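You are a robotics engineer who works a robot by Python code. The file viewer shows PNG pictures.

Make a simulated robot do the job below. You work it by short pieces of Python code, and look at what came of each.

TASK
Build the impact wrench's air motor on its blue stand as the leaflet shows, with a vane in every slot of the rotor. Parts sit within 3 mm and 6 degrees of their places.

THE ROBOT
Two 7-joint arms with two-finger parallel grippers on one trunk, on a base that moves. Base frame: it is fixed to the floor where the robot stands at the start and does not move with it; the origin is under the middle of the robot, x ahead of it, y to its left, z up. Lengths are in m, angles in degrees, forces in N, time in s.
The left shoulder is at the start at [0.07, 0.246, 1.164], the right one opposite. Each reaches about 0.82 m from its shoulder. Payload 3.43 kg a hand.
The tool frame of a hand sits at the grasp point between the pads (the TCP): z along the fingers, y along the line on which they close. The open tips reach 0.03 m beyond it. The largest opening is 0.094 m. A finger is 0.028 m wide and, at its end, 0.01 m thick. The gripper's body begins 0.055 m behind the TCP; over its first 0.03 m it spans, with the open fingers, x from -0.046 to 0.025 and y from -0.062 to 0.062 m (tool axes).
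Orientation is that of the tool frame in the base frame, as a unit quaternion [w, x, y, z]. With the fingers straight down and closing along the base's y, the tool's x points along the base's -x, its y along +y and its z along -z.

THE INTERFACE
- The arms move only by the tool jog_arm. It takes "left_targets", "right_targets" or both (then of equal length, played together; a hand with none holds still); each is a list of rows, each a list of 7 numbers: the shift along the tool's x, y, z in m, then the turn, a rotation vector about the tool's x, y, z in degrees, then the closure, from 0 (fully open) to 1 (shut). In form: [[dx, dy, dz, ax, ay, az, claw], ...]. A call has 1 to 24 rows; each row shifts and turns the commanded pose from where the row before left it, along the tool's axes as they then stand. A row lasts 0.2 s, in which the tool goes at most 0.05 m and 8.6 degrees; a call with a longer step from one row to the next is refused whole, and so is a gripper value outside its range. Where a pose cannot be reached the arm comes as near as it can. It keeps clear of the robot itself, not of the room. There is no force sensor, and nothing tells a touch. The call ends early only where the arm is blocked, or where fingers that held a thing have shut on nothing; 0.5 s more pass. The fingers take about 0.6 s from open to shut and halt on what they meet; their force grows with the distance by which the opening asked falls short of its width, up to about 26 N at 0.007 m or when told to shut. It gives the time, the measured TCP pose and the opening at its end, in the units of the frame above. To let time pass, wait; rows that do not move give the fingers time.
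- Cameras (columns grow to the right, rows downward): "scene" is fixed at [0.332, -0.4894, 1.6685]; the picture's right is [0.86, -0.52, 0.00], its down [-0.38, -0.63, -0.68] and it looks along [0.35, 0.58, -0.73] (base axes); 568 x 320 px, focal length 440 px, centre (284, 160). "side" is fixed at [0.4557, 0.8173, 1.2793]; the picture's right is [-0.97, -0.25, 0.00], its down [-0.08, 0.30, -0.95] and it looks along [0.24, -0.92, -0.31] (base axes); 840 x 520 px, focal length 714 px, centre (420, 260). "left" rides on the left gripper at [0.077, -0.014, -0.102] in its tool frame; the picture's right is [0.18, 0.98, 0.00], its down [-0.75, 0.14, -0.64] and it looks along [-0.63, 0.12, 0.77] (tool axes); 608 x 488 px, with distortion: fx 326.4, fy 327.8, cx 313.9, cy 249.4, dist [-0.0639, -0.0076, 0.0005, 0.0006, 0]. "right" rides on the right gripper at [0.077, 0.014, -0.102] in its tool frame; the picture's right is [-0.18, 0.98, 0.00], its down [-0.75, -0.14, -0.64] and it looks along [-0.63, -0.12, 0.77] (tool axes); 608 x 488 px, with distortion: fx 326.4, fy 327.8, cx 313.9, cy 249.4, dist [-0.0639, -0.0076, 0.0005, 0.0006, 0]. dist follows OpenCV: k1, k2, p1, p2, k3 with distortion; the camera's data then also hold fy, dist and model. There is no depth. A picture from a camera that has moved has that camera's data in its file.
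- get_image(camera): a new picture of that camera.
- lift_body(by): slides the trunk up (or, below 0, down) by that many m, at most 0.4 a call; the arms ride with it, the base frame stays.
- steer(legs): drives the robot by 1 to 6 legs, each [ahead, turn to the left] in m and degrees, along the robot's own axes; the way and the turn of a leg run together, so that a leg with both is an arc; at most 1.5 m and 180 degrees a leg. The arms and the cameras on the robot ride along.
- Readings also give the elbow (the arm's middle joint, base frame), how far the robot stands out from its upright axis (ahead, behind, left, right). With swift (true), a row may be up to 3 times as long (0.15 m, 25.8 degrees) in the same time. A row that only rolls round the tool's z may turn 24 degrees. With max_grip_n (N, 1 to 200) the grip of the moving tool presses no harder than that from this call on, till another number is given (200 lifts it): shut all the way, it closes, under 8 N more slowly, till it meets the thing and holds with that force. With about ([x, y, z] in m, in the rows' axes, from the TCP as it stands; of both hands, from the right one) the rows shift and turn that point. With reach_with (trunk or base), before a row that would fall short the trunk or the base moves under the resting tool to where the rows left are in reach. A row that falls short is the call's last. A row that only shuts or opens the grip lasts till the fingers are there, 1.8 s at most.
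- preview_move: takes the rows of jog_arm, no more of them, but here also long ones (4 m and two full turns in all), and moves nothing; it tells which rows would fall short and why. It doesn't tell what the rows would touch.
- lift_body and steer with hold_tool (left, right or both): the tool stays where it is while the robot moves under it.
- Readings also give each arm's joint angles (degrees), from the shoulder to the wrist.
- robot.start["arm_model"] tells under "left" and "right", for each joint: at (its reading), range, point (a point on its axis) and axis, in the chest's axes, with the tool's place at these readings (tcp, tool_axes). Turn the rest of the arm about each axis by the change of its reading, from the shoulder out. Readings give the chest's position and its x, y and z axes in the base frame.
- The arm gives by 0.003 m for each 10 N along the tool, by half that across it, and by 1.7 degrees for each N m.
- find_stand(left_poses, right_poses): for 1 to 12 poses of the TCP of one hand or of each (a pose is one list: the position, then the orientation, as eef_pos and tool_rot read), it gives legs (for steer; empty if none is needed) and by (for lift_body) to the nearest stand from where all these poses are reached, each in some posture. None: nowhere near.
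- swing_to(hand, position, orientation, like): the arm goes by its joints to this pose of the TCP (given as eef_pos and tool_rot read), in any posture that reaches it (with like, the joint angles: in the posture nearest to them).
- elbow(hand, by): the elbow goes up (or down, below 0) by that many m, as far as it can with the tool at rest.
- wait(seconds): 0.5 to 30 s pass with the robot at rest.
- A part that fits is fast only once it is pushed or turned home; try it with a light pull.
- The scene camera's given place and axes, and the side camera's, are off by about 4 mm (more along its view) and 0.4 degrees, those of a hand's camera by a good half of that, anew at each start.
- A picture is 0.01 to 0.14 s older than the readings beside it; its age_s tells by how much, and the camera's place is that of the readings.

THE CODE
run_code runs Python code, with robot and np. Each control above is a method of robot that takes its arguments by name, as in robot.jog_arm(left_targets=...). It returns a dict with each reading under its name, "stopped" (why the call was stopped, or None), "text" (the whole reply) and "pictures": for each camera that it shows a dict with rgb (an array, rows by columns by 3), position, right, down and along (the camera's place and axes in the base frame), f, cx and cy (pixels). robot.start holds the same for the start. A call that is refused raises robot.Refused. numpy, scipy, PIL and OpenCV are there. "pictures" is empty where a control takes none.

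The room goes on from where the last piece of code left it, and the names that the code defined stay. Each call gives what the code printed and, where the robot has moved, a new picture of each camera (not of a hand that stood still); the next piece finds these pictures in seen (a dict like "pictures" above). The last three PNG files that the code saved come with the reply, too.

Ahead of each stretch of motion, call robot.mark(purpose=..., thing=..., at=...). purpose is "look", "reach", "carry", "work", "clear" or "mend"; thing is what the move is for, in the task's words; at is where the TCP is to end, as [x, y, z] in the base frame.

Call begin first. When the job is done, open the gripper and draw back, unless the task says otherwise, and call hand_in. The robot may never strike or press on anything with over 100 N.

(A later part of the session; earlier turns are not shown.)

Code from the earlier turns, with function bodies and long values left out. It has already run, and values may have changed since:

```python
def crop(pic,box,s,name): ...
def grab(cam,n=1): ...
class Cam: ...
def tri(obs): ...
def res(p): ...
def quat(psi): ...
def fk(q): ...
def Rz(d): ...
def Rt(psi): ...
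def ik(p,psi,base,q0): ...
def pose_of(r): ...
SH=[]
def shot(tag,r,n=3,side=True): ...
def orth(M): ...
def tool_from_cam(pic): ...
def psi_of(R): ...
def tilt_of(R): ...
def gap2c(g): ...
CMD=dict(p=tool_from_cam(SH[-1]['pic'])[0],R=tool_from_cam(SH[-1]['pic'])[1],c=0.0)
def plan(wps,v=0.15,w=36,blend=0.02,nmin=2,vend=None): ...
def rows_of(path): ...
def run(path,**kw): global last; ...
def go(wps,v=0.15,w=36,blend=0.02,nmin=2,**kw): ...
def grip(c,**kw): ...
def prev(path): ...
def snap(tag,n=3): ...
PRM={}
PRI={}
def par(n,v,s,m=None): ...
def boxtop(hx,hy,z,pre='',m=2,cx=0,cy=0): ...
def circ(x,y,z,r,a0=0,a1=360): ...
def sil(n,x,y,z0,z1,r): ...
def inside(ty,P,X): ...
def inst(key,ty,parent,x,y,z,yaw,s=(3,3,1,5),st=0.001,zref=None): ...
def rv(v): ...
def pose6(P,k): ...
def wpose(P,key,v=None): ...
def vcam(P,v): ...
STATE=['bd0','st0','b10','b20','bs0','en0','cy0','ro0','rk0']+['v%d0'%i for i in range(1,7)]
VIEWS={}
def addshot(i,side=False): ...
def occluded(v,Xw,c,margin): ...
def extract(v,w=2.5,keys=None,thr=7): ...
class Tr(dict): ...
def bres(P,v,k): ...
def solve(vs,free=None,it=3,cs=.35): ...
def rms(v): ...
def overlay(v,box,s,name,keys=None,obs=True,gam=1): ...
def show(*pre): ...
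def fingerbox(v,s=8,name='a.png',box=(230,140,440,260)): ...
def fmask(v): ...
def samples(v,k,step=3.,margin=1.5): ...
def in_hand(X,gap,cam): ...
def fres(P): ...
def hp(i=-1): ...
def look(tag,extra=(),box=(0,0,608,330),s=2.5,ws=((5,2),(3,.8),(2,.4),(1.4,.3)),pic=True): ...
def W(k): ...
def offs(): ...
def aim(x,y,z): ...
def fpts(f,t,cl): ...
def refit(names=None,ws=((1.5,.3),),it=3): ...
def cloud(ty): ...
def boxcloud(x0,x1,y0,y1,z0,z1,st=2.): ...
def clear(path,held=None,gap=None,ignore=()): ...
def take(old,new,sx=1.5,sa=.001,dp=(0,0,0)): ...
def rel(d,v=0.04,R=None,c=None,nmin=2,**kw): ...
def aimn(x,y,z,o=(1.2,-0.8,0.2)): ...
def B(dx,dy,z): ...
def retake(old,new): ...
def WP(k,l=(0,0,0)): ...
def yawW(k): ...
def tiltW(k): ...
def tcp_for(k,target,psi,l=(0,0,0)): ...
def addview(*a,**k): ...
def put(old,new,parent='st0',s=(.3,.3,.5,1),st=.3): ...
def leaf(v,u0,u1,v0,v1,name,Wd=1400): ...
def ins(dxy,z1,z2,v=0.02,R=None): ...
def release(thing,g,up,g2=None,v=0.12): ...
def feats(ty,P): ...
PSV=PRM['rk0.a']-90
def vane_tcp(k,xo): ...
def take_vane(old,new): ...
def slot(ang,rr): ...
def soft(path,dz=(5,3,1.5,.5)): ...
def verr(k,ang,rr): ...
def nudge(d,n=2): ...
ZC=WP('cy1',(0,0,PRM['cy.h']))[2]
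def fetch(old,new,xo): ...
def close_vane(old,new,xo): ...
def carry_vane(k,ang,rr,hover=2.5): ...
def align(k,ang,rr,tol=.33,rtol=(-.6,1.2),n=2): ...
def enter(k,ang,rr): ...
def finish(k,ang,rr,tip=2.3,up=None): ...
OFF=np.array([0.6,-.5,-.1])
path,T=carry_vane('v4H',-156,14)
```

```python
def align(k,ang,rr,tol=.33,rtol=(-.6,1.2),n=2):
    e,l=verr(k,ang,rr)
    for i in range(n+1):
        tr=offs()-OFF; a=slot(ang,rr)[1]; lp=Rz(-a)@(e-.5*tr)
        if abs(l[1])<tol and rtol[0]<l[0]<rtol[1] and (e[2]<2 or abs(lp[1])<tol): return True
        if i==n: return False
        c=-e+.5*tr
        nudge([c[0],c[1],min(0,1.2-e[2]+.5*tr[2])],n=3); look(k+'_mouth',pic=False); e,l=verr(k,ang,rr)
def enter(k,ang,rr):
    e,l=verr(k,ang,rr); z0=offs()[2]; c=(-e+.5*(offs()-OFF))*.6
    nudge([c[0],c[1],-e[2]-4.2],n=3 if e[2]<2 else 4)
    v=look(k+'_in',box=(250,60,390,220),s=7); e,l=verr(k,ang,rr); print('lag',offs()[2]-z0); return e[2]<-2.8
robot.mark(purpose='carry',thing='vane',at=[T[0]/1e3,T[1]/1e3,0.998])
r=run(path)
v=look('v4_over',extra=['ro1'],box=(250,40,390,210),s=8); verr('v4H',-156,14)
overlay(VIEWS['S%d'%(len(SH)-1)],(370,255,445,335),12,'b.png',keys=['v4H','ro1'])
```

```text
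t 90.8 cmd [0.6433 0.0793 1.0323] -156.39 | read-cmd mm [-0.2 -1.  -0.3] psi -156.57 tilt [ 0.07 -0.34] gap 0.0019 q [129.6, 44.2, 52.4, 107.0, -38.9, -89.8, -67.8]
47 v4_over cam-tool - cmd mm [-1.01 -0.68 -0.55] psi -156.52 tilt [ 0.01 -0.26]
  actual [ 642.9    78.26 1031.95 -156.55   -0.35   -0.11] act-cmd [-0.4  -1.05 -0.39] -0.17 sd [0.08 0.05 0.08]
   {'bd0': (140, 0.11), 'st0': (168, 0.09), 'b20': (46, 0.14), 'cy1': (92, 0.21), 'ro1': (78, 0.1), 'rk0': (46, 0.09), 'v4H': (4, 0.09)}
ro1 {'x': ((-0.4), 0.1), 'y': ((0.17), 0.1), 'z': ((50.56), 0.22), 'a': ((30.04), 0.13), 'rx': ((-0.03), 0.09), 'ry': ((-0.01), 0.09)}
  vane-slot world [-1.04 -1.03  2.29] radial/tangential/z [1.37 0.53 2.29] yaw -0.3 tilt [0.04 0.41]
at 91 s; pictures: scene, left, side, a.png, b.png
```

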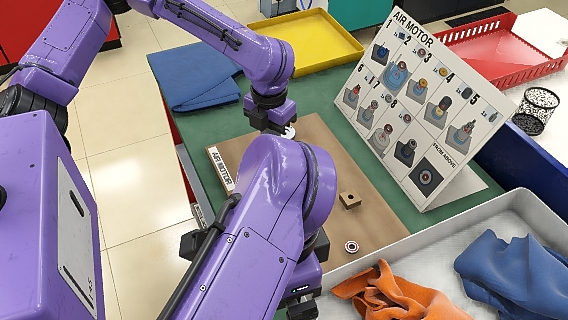

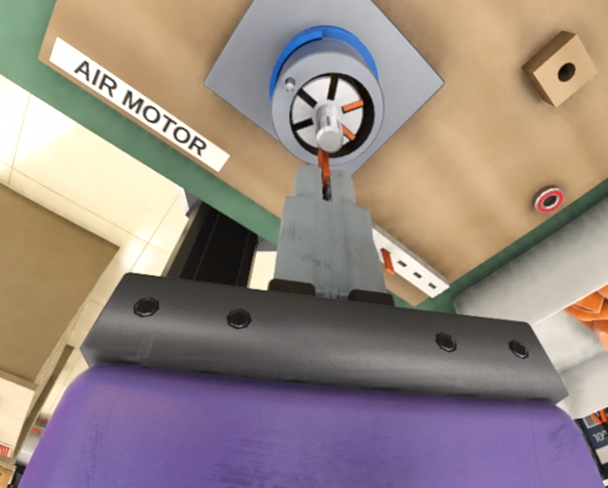

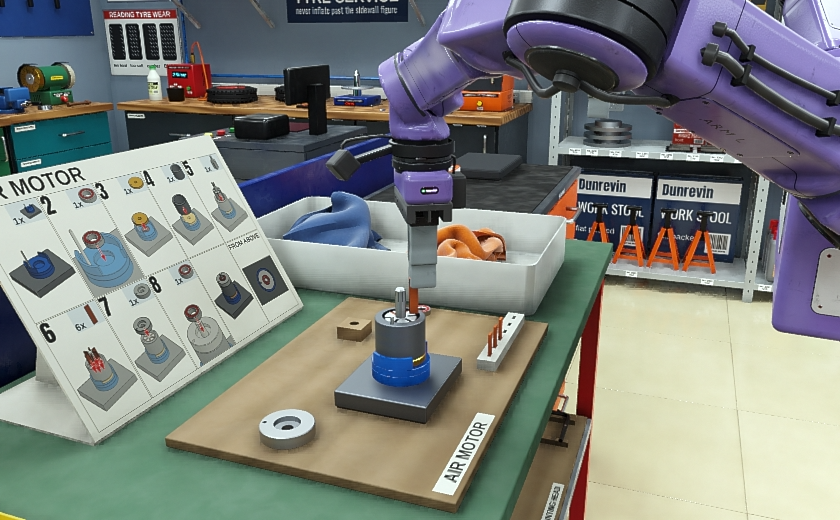

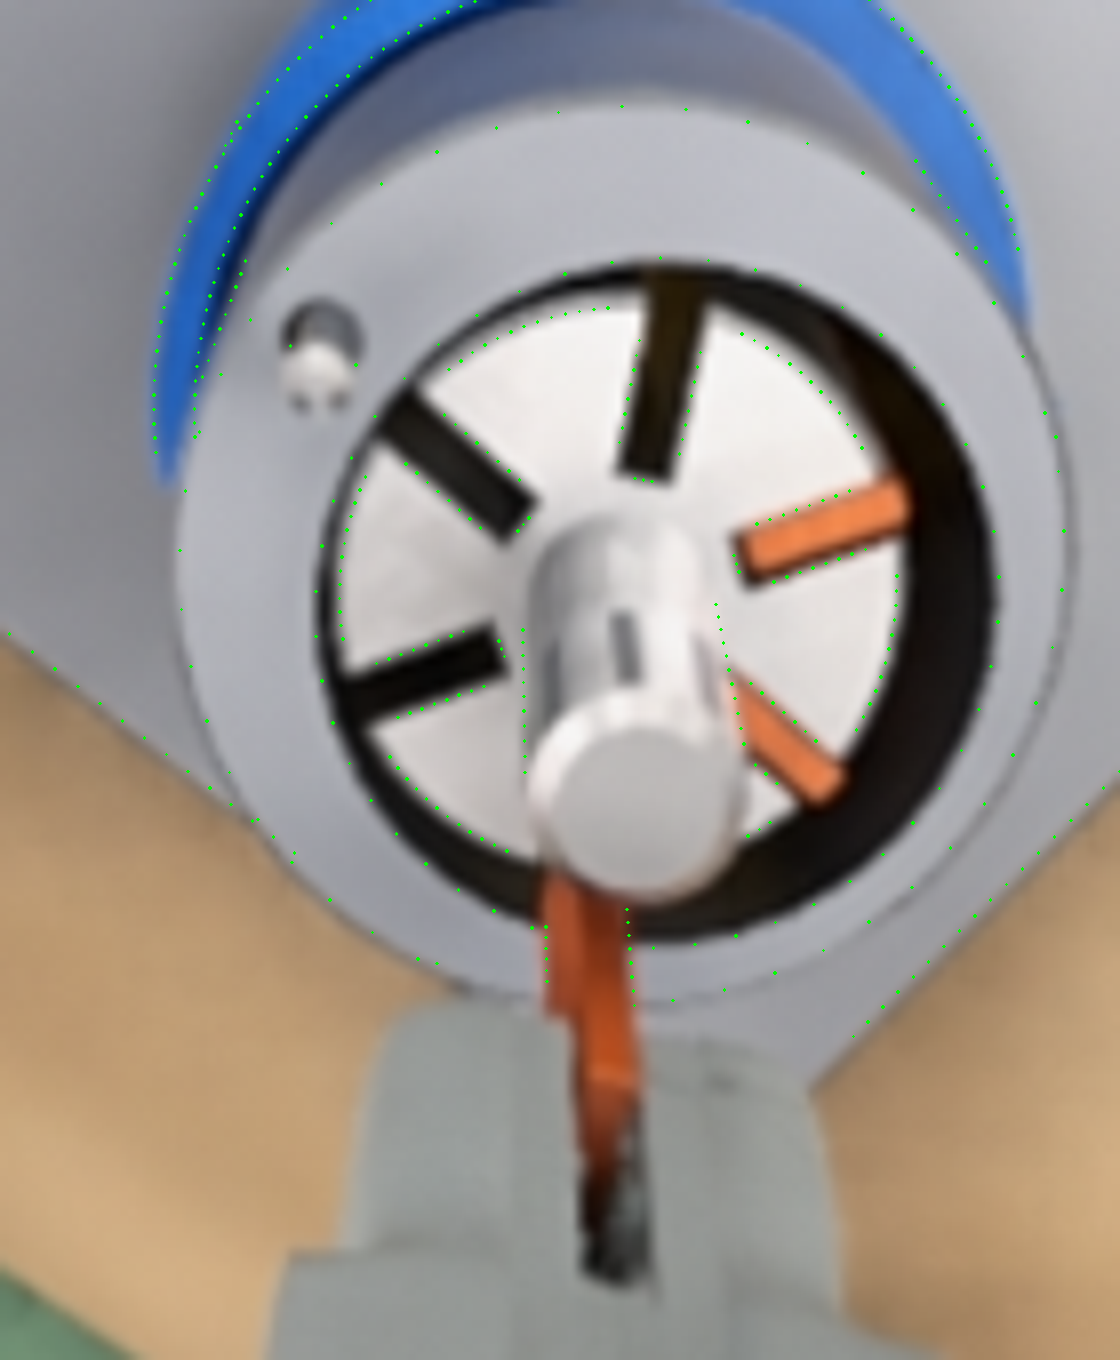

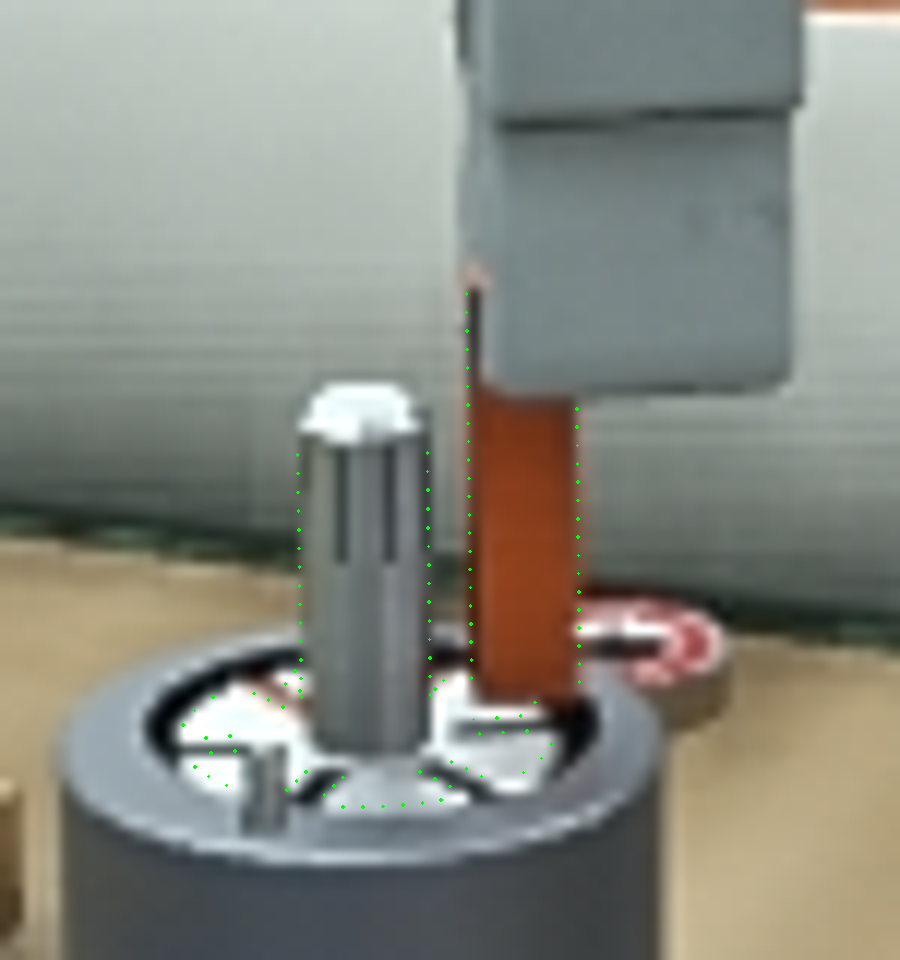

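```python
if align('v4H',-156,14,rtol=(-.6,1.6)): ok=enter('v4H',-156,14); print(ok)
crop(SH[-1]['side'],(365,260,440,345),9,'b.png')
```

```text
vane-slot world [-1.04 -1.03  2.29] radial/tangential/z [1.37 0.53 2.29] yaw -0.3 tilt [0.04 0.41]
t 91.6 cmd [0.6438 0.0801 1.0311] -156.39 | read-cmd mm [ 0.4 -2.   0.3] psi -156.57 tilt [ 0.07 -0.34] gap 0.0019 q [129.5, 44.3, 52.3, 106.9, -39.0, -89.9, -68.0]
48 v4H_mouth cam-tool - cmd mm [0.74 0.13 0.7 ] psi -156.64 tilt [ 0.16 -0.25]
  actual [ 643.88   79.48 1031.72 -156.54   -0.35   -0.11] act-cmd [ 0.05 -0.59  0.61] -0.16 sd [0.05 0.03 0.07]
   {'bd0': (140, 0.06), 'st0': (170, 0.08), 'b20': (46, 0.13), 'cy1': (93, 0.17), 'ro1': (76, 0.09), 'rk0': (46, 0.09), 'v4H': (3, 0.16)}
  vane-slot world [-0.05  0.18  2.06] radial/tangential/z [-0.02 -0.19  2.06] yaw -0.29 tilt [0.04 0.42]
  vane-slot world [-0.05  0.18  2.06] radial/tangential/z [-0.02 -0.19  2.06] yaw -0.29 tilt [0.04 0.42]
t 92.7 cmd [0.6437 0.0799 1.0248] -156.39 | read-cmd mm [0.7 0.1 0.9] psi -156.57 tilt [ 0.07 -0.34] gap 0.0019 q [129.0, 44.5, 52.0, 107.1, -39.9, -88.9, -68.2]
49 v4H_in cam-tool - cmd mm [-0.19  0.25  0.9 ] psi -156.61 tilt [ 0.06 -0.41]
  actual [ 643.75   79.68 1025.74 -156.57   -0.42   -0.09] act-cmd [ 0.05 -0.25  0.89] -0.19 sd [0.04 0.03 0.07]
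   {'bd0': (139, 0.07), 'st0': (175, 0.09), 'b20': (45, 0.12), 'cy1': (89, 0.17), 'ro1': (74, 0.1), 'rk0': (42, 0.06)}
  vane-slot world [-0.21  0.31 -3.93] radial/tangential/z [ 0.06 -0.37 -3.93] yaw -0.32 tilt [0.06 0.48]
lag 0.2793752458680956
True
at 93 s; pictures: scene, left, side, a.png, b.png
```

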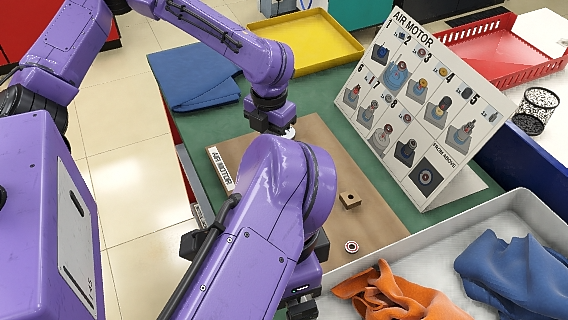

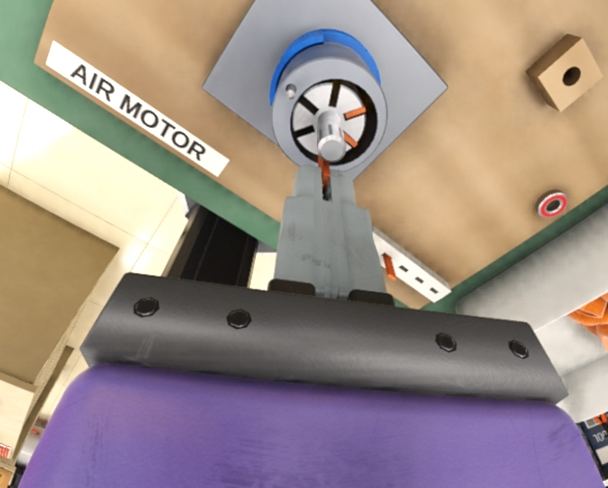

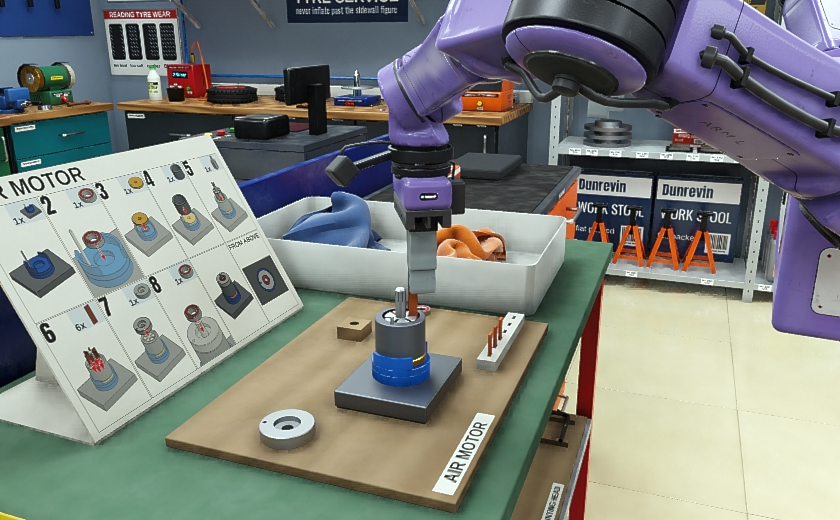

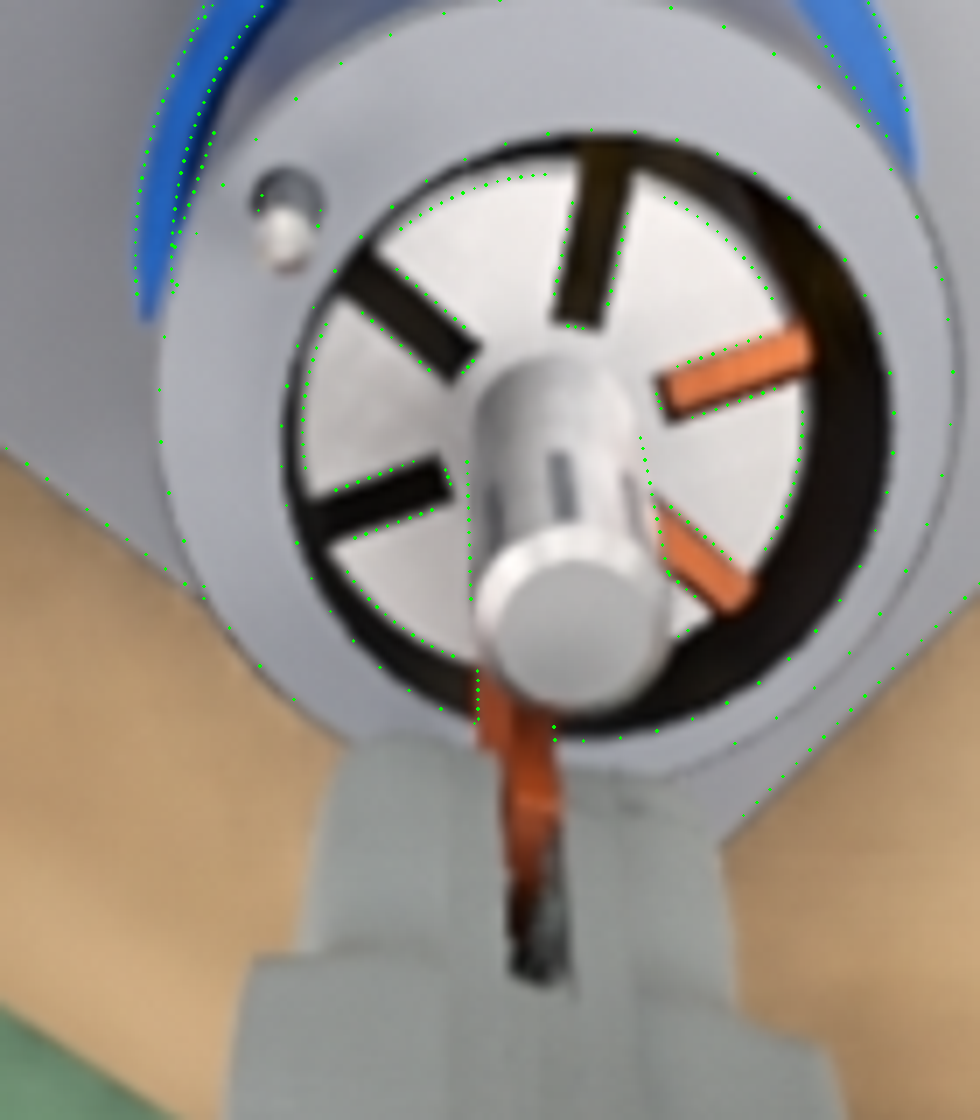

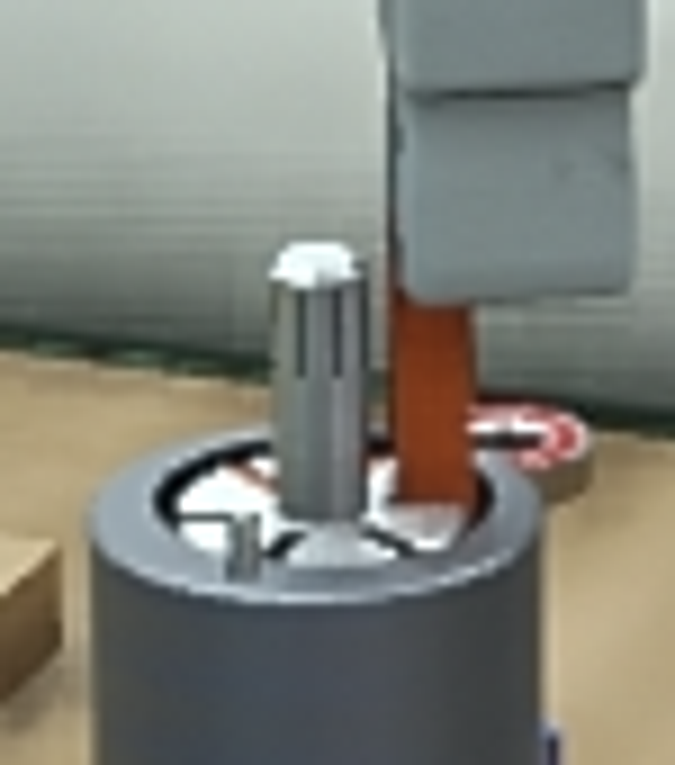

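```python
finish('v4H',-156,13.8)
OFF=np.array([0.35,-.5,0]); OFFR=np.array([0.3,-.2,0])
path,T=fetch('v10','v1H',9); prev(path)
```

```text
vane-slot world [-0.39  0.23 -3.93] radial/tangential/z [ 0.26 -0.37 -3.93] yaw -0.32 tilt [0.06 0.48]
t 94.2 cmd [0.644  0.0797 0.9974] -156.39 | read-cmd mm [-1.2 -0.  -0.4] psi -156.57 tilt [ 0.18 -0.31] gap 0.0019 q [126.2, 44.3, 50.8, 107.8, -44.1, -84.9, -68.9]
50 v4H_down cam-tool - cmd mm [-1.53  0.89 -0.16] psi -156.57 tilt [ 0.14 -0.35]
  actual [ 643.93   79.61  997.68 -156.6    -0.38   -0.16] act-cmd [-0.09 -0.14  0.31] -0.21 sd [0.03 0.02 0.06]
   {'bd0': (136, 0.08), 'st0': (167, 0.15), 'b20': (46, 0.17), 'cy1': (84, 0.17), 'ro1': (80, 0.17), 'rk0': (18, 0.09)}
  vane-slot world [ -0.14   0.19 -31.98] radial/tangential/z [  0.05  -0.23 -31.98] yaw -0.35 tilt [-0.01  0.45]
t 95.9 cmd [0.644  0.0797 1.0374] -156.39 | read-cmd mm [0.1 1.  0.9] psi -156.57 tilt [ 0.18 -0.31] gap 0.0143 q [130.1, 44.4, 52.6, 106.6, -38.1, -90.8, -67.9]
51 v4H_clear cam-tool - cmd mm [ 0.4  -0.79 -0.13] psi -156.55 tilt [ 0.15 -0.27]
  actual [ 644.41   79.64 1037.64 -156.55   -0.38   -0.19] act-cmd [ 0.39 -0.11  0.28] -0.17 sd [0.08 0.06 0.08]
   {'bd0': (139, 0.06), 'st0': (178, 0.07), 'b20': (46, 0.16), 'cy1': (100, 0.19), 'ro1': (73, 0.08), 'rk0': (25, 0.08)}
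ro1 {'x': ((-0.45), 0.1), 'y': ((0.12), 0.1), 'z': ((50.48), 0.22), 'a': ((29.77), 0.13), 'rx': ((-0.06), 0.09), 'ry': ((-0.04), 0.09)}
clearance 14 12.9f-ro1 14.9f-ro1 21.4f-ro1 - - - - - - 11.5f-v10 7.5f-v10 7.4f-v10 7.4f-v10 7.4f-v10
14 every row is in reach
at 96 s; pictures: scene, left, side, a.png, b.png
```

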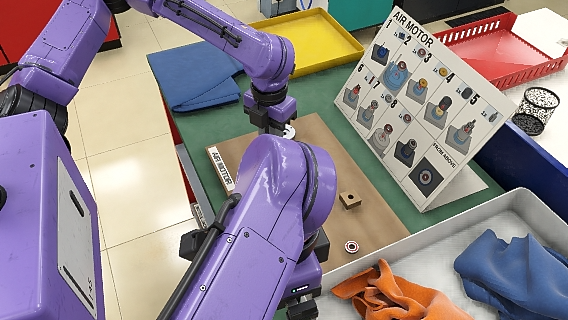

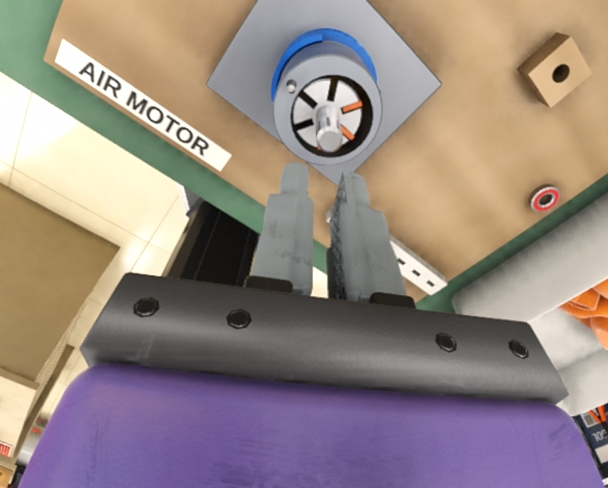

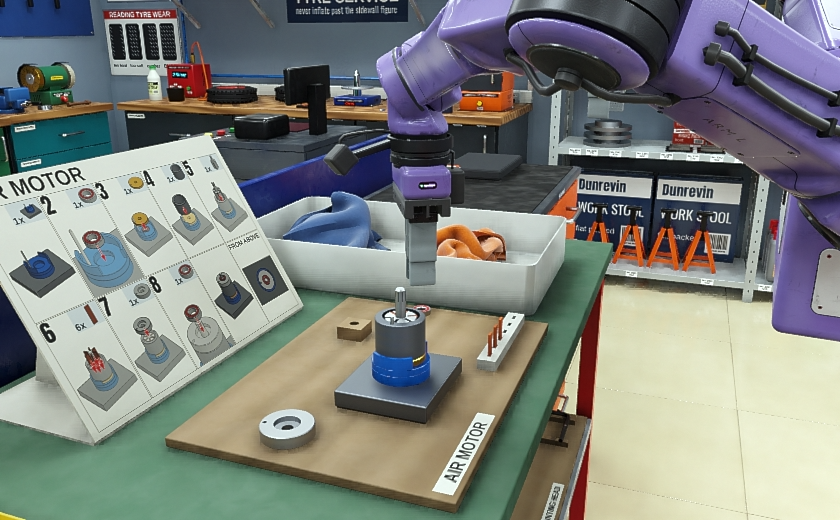

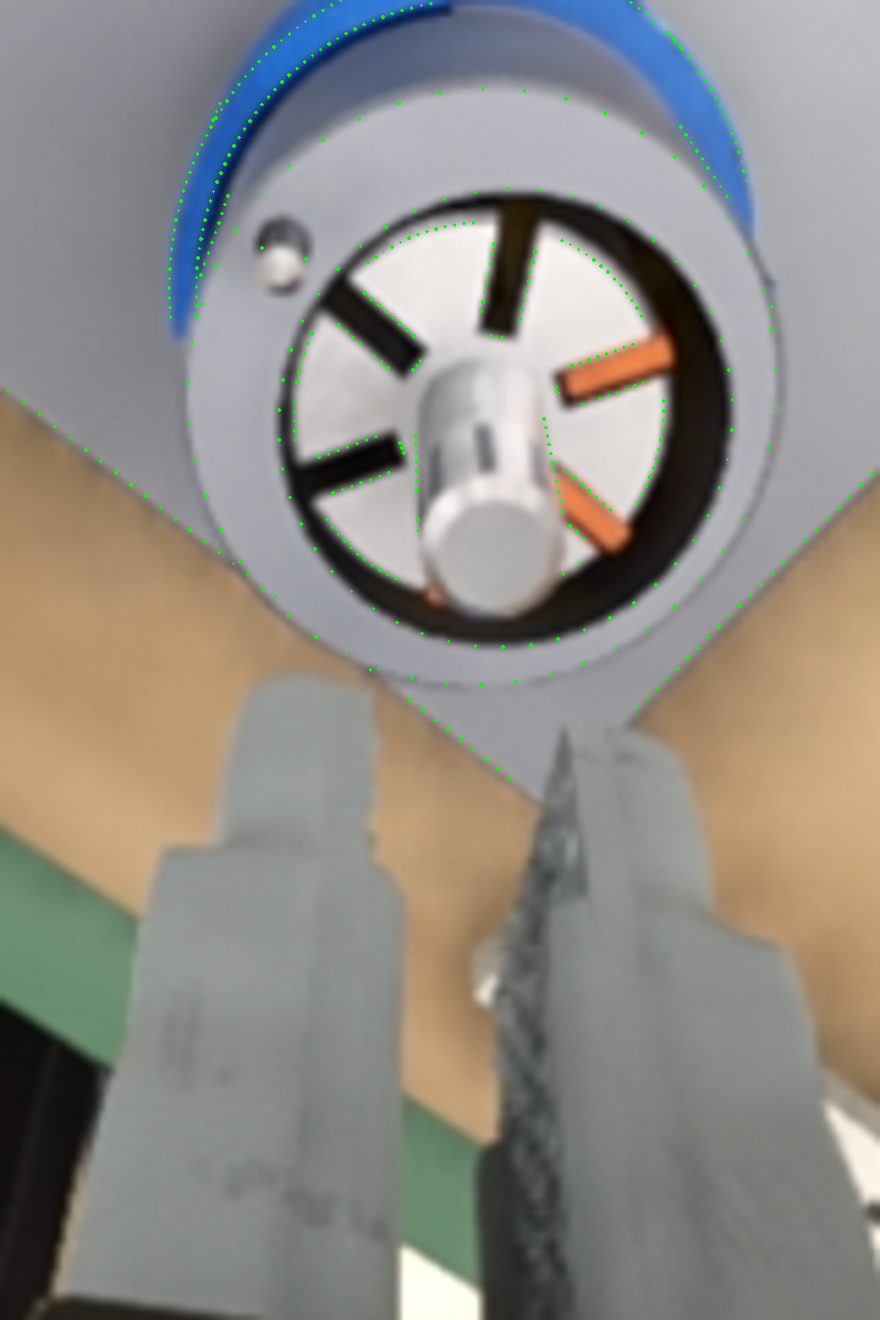

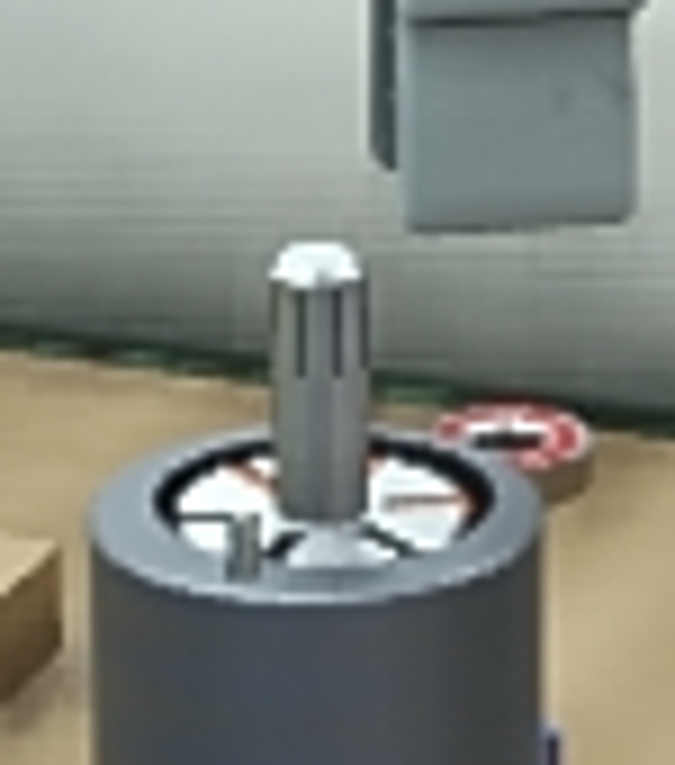

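```python
r=run(path)
close_vane('v10','v1H',9)
overlay(VIEWS['L%d'%(len(SH)-2)],(0,0,608,330),2.5,'a.png',obs=False)
path,T=carry_vane('v1H',144,14); clear(path,'v1H',gap=3); prev(path)
print([np.round(p*1000).tolist() for p,_,_ in path])
```

```text
t 99.0 cmd [0.5768 0.0066 0.9349] -96.24 | read-cmd mm [ 0.8 -0.7  0.6] psi -96.32 tilt [ 0.15 -0.17] gap 0.0172 q [130.0, 23.6, 40.3, 114.2, -46.2, -59.9, -3.9]
52 v10_at cam-tool - cmd mm [2.87 0.79 1.05] psi -96.2 tilt [ 0.17 -0.14]
  actual [578.29   6.87 935.37 -96.26  -0.22  -0.14] act-cmd [1.46 0.31 0.51] -0.02 sd [0.04 0.05 0.12]
   {'bd0': (6, 0.12), 'st0': (126, 0.09), 'cy1': (11, 0.06), 'rk0': (35, 0.24), 'v10': (18, 0.17), 'v20': (8, 0.13)}
err in hand axes [ 0.6365 -1.0966 -0.5064]
t 100.0 cmd [0.576  0.0062 0.9349] -96.24 | read-cmd mm [1.6 0.6 0.2] psi -96.32 tilt [ 0.15 -0.17] gap 0.0021 q [130.1, 23.5, 40.3, 114.4, -46.2, -59.8, -3.7]
53 v10_grip cam-tool - cmd mm [1.77 0.65 0.22] psi -96.16 tilt [ 0.15 -0.12]
  actual [576.89   6.49 935.06 -96.24  -0.21  -0.14] act-cmd [0.92 0.24 0.19] -0.01 sd [0.08 0.08 0.13]
   {'bd0': (6, 0.13), 'st0': (124, 0.09), 'cy1': (11, 0.1), 'rk0': (12, 0.33)}
vane in hand [  8.8873   0.0806 -64.3239]
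target [ 647.3635  101.8231 1031.4508] -36.52609644663889
clearance 15 0.2h-rk0 0.5h-rk0 19.2h-v20 - - - - - - 16.8h-ro1 6.3h-ro1 4.1h-ro1 4h-ro1 4h-ro1 3.2h-cy1
15 every row is in reach
[[576.0, 6.0, 942.0], [576.0, 6.0, 965.0], [577.0, 10.0, 990.0], [582.0, 23.0, 1003.0], [587.0, 36.0, 1015.0], [591.0, 48.0, 1027.0], [596.0, 61.0, 1040.0], [601.0, 74.0, 1052.0], [613.0, 87.0, 1057.0], [633.0, 102.0, 1057.0], [645.0, 104.0, 1048.0], [647.0, 102.0, 1041.0], [647.0, 102.0, 1036.0], [647.0, 102.0, 1033.0], [647.0, 102.0, 1031.0]]
at 100 s; pictures: scene, left, side, c.png, a.png
```

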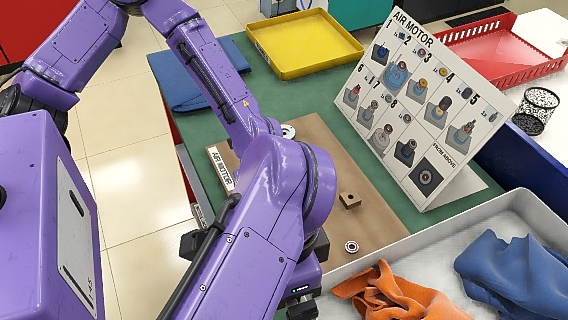

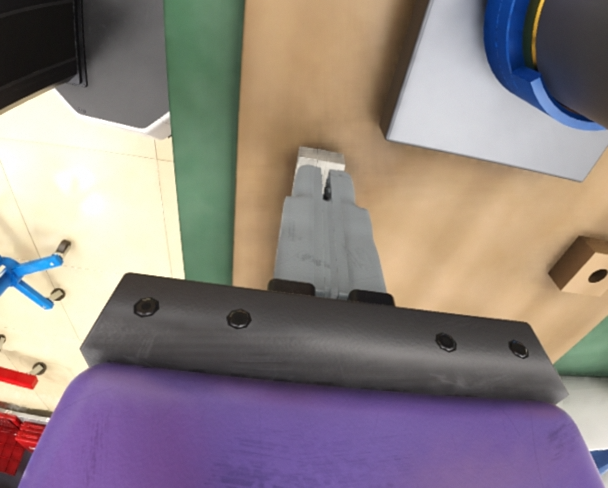

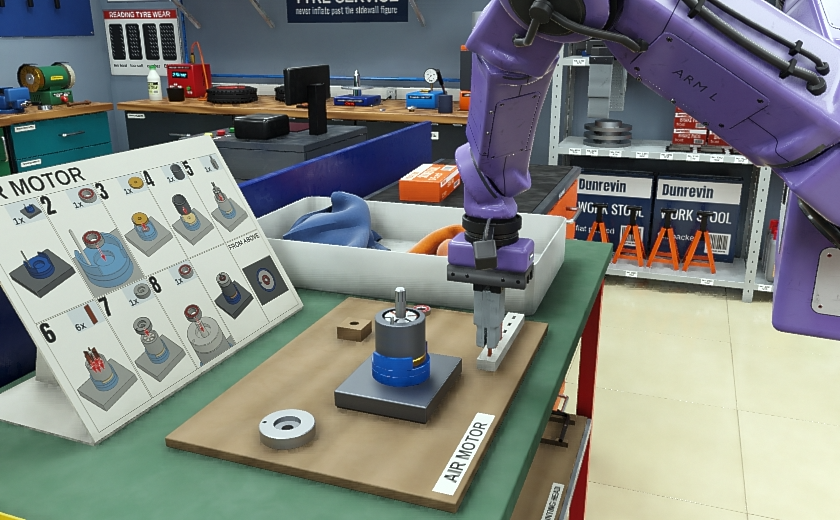

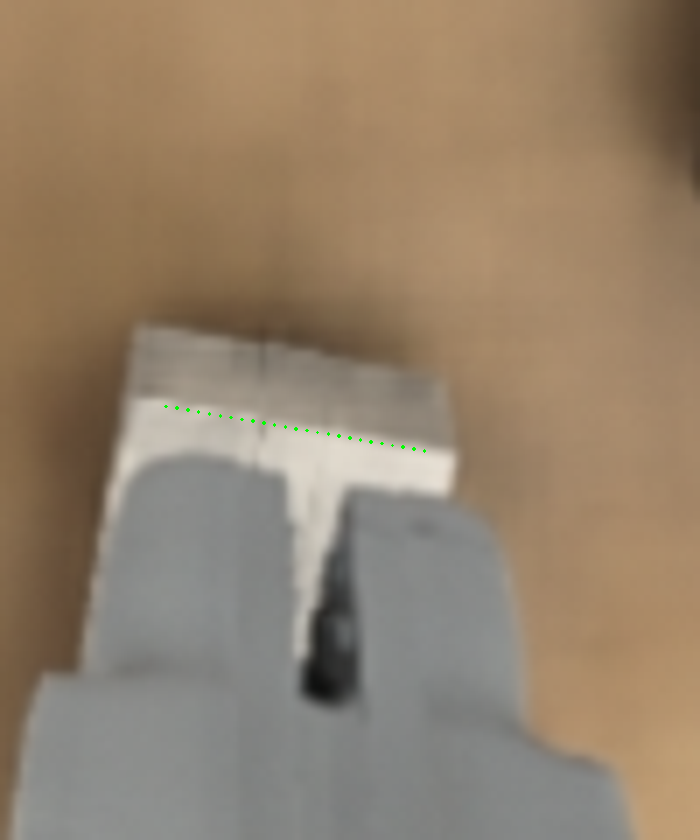

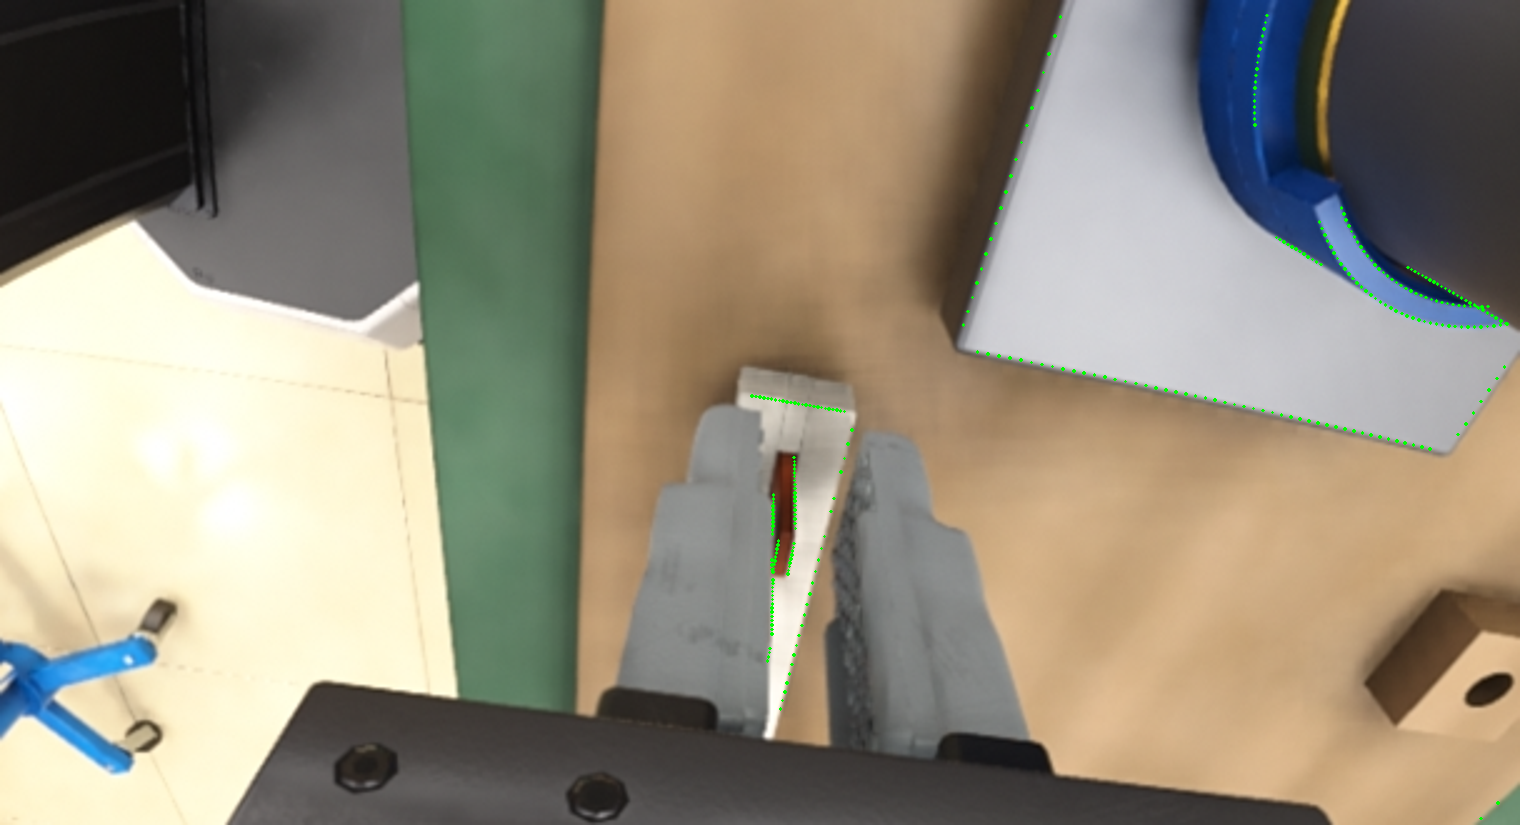

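```python
robot.mark(purpose='carry',thing='vane',at=[T[0]/1e3,T[1]/1e3,0.998])
r=run(path)
for n,s_ in zip(['x','y','z','a'],[.1,.1,.15,.15]): PRI['ro1.'+n]=(PRM['ro1.'+n],s_)
v=look('v1_over',extra=['ro1'],box=(230,80,410,250),s=6); verr('v1H',144,14)
overlay(VIEWS['S%d'%(len(SH)-1)],(370,255,445,335),12,'b.png',keys=['v1H','ro1'])
```

```text
t 103.4 cmd [0.647  0.1023 1.0315] -36.53 | read-cmd mm [ 1.6  1.1 -1.1] psi -36.72 tilt [-0.07  0.14] gap 0.0021 q [148.9, 28.6, 24.6, 107.3, -23.9, -70.1, 29.4]
54 v1_over cam-tool - cmd mm [ 1.11 -0.2  -0.19] psi -36.6 tilt [-0.12  0.14]
  actual [ 647.84  102.46 1031.94  -36.65    0.21    0.15] act-cmd [0.83 0.14 0.49] -0.12 sd [0.08 0.07 0.08]
   {'bd0': (66, 0.08), 'st0': (185, 0.1), 'en0': (94, 0.23), 'cy1': (45, 0.27), 'ro1': (6, 0.47), 'rk0': (96, 0.25), 'v20': (13, 0.24), 'v30': (11, 0.09)}
ro1 {'x': ((-0.51), 0.09), 'y': ((0.08), 0.09), 'z': ((50.44), 0.14), 'a': ((29.76), 0.15), 'rx': ((0.04), 0.09), 'ry': ((-0.05), 0.09)}
  vane-slot world [0.39 0.97 2.98] radial/tangential/z [ 0.27 -1.01  2.98] yaw -0.12 tilt [ 0.31 -0.33]
at 103 s; pictures: scene, left, side, a.png, b.png
```

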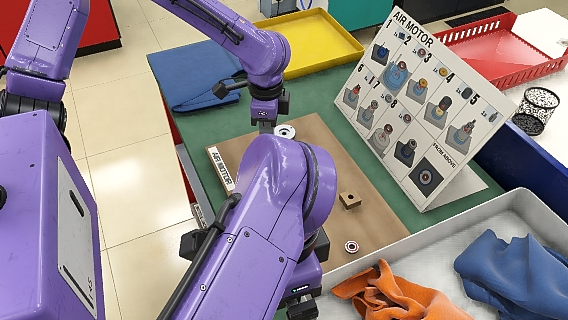

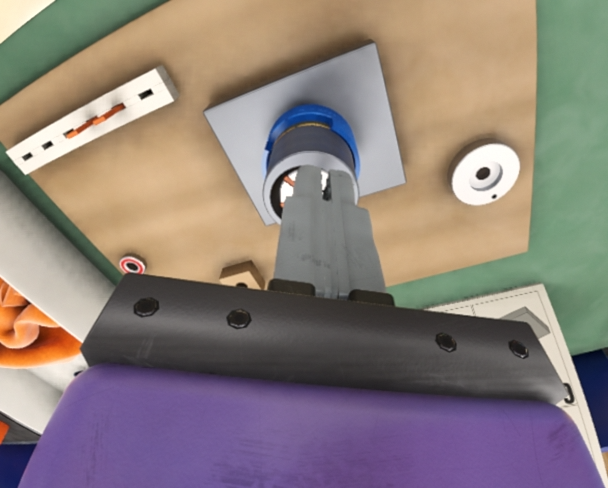

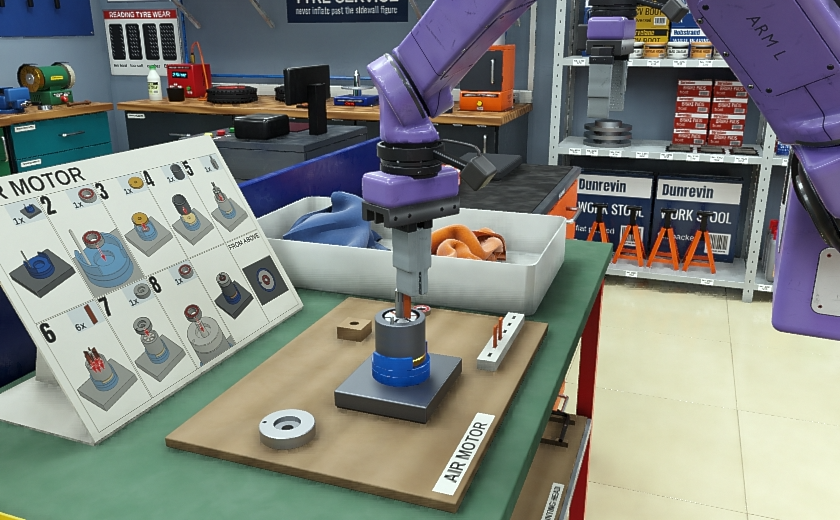

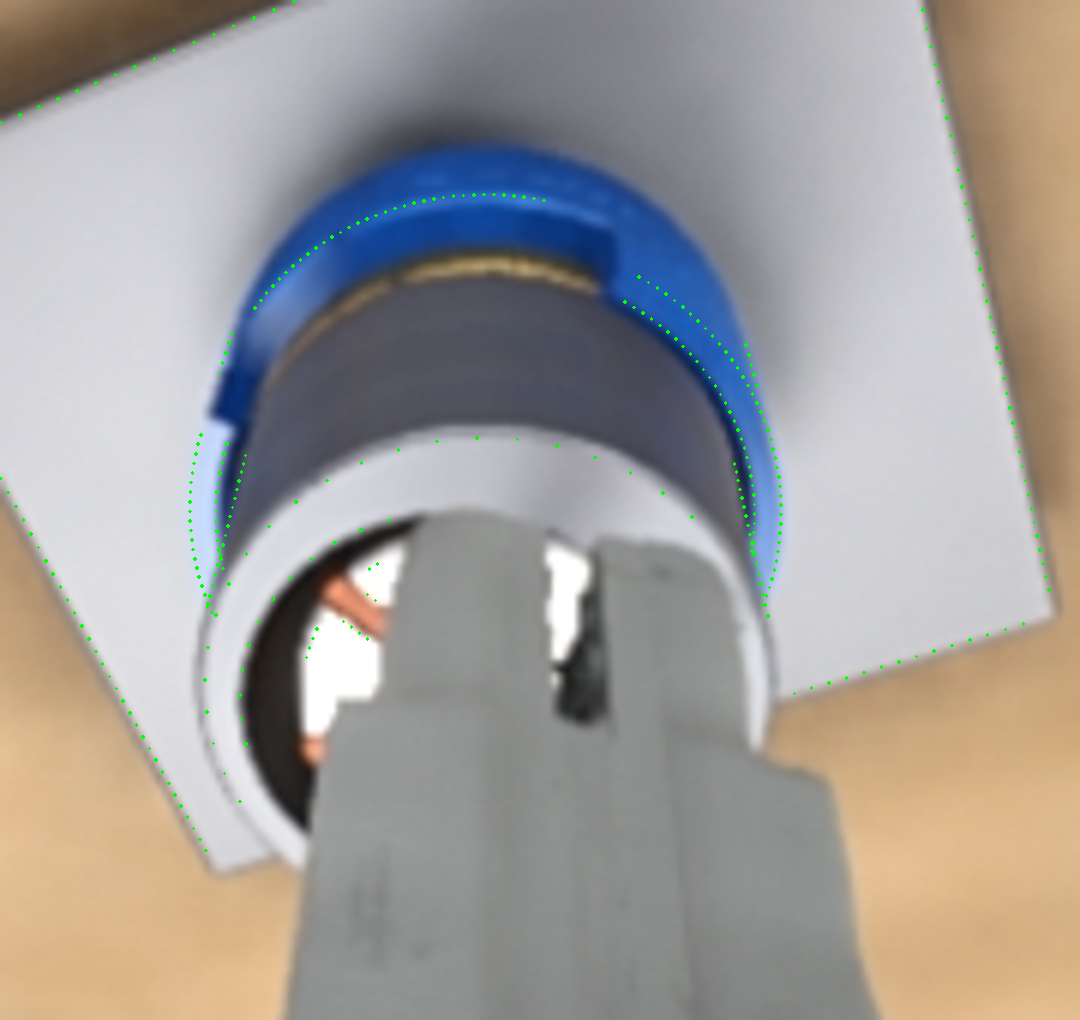

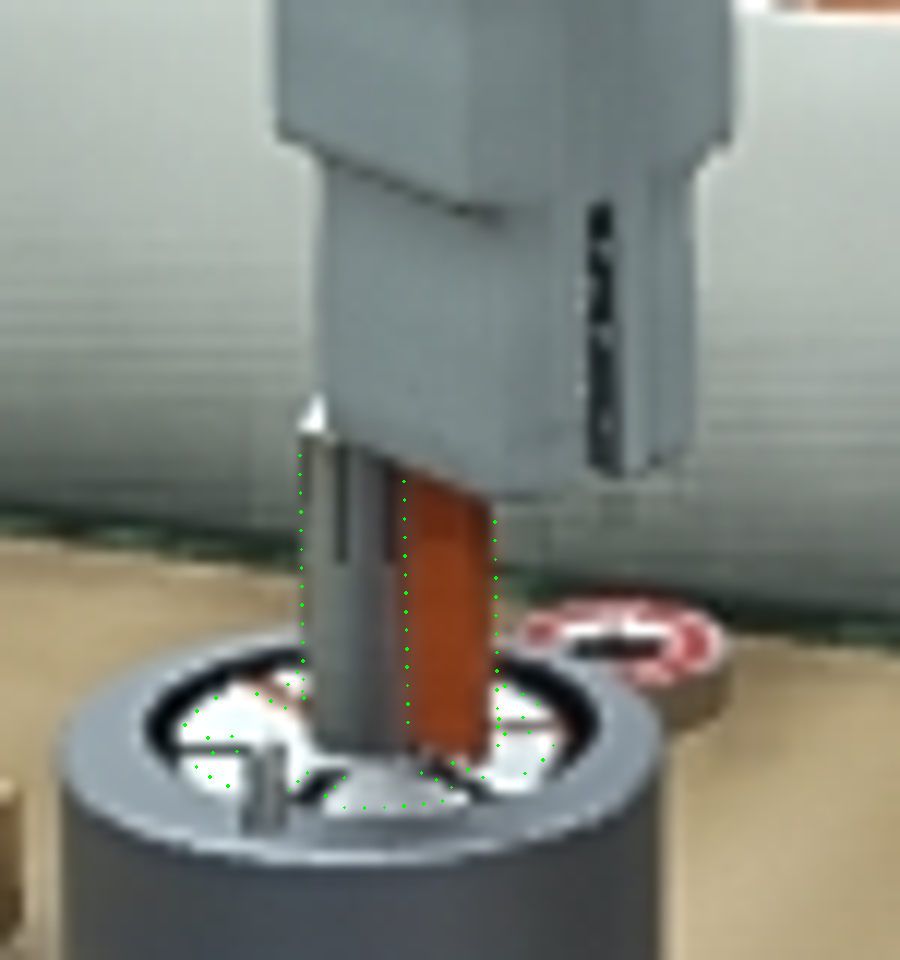

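```python
PRM.update({'ro1.x':-.45,'ro1.y':.12,'ro1.rx':-.03,'ro1.ry':-.03})
if align('v1H',144,14,rtol=(-.55,.8)): ok=enter('v1H',144,14); print(ok)
crop(SH[-1]['side'],(365,260,440,345),9,'b.png')
```

```text
vane-slot world [0.3  0.88 2.98] radial/tangential/z [ 0.29 -0.89  2.98] yaw -0.12 tilt [ 0.31 -0.33]
t 104.2 cmd [0.647  0.1018 1.0299] -36.53 | read-cmd mm [1.1 0.2 1.1] psi -36.72 tilt [-0.07  0.14] gap 0.0021 q [148.7, 28.4, 24.7, 107.4, -24.0, -69.7, 29.5]
55 v1H_mouth cam-tool - cmd mm [ 0.57 -1.95 -0.17] psi -36.71 tilt [-0.14  0.15]
  actual [ 647.38  101.27 1030.61  -36.67    0.22    0.15] act-cmd [ 0.43 -0.49  0.7 ] -0.15 sd [0.09 0.07 0.08]
   {'bd0': (66, 0.08), 'st0': (185, 0.1), 'en0': (95, 0.2), 'cy1': (41, 0.36), 'ro1': (3, 0.78), 'rk0': (96, 0.23), 'v20': (13, 0.23), 'v30': (11, 0.2)}
  vane-slot world [-0.16 -0.3   1.66] radial/tangential/z [-0.05  0.34  1.66] yaw -0.14 tilt [ 0.3  -0.34]
t 104.8 cmd [0.6472 0.1021 1.0298] -36.53 | read-cmd mm [ 1.1 -0.1  1. ] psi -36.72 tilt [-0.07  0.14] gap 0.0021 q [148.7, 28.4, 24.7, 107.4, -24.0, -69.7, 29.5]
56 v1H_mouth cam-tool - cmd mm [ 0.58 -2.26 -0.26] psi -36.7 tilt [-0.14  0.15]
  actual [ 647.67  101.42 1030.36  -36.66    0.21    0.14] act-cmd [ 0.51 -0.64  0.56] -0.13 sd [0.09 0.07 0.08]
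   {'bd0': (66, 0.09), 'st0': (185, 0.1), 'en0': (95, 0.19), 'cy1': (42, 0.36), 'ro1': (3, 0.57), 'rk0': (96, 0.21), 'v20': (13, 0.26), 'v30': (11, 0.18)}
  vane-slot world [ 0.13 -0.16  1.42] radial/tangential/z [-0.2   0.05  1.42] yaw -0.13 tilt [ 0.3  -0.32]
  vane-slot world [ 0.13 -0.16  1.42] radial/tangential/z [-0.2   0.05  1.42] yaw -0.13 tilt [ 0.3  -0.32]
t 105.8 cmd [0.6471 0.1021 1.0242] -36.53 | read-cmd mm [-0.7  0.4  0.9] psi -36.72 tilt [-0.07  0.14] gap 0.0021 q [148.2, 28.4, 24.4, 107.7, -24.7, -68.7, 29.4]
57 v1H_in cam-tool - cmd mm [ 0.53 -0.32  1.48] psi -36.69 tilt [0.04 0.14]
  actual [ 646.96  101.94 1024.72  -36.67    0.22    0.09] act-cmd [-0.17 -0.18  0.54] -0.15 sd [0.09 0.07 0.08]
   {'bd0': (65, 0.09), 'st0': (186, 0.1), 'en0': (96, 0.17), 'cy1': (41, 0.31), 'rk0': (94, 0.2), 'v20': (13, 0.22), 'v30': (11, 0.1)}
  vane-slot world [-0.52  0.36 -4.22] radial/tangential/z [ 0.63  0.02 -4.22] yaw -0.14 tilt [ 0.24 -0.34]
lag -0.026351644383566963
True
at 106 s; pictures: scene, left, side, a.png, b.png
```

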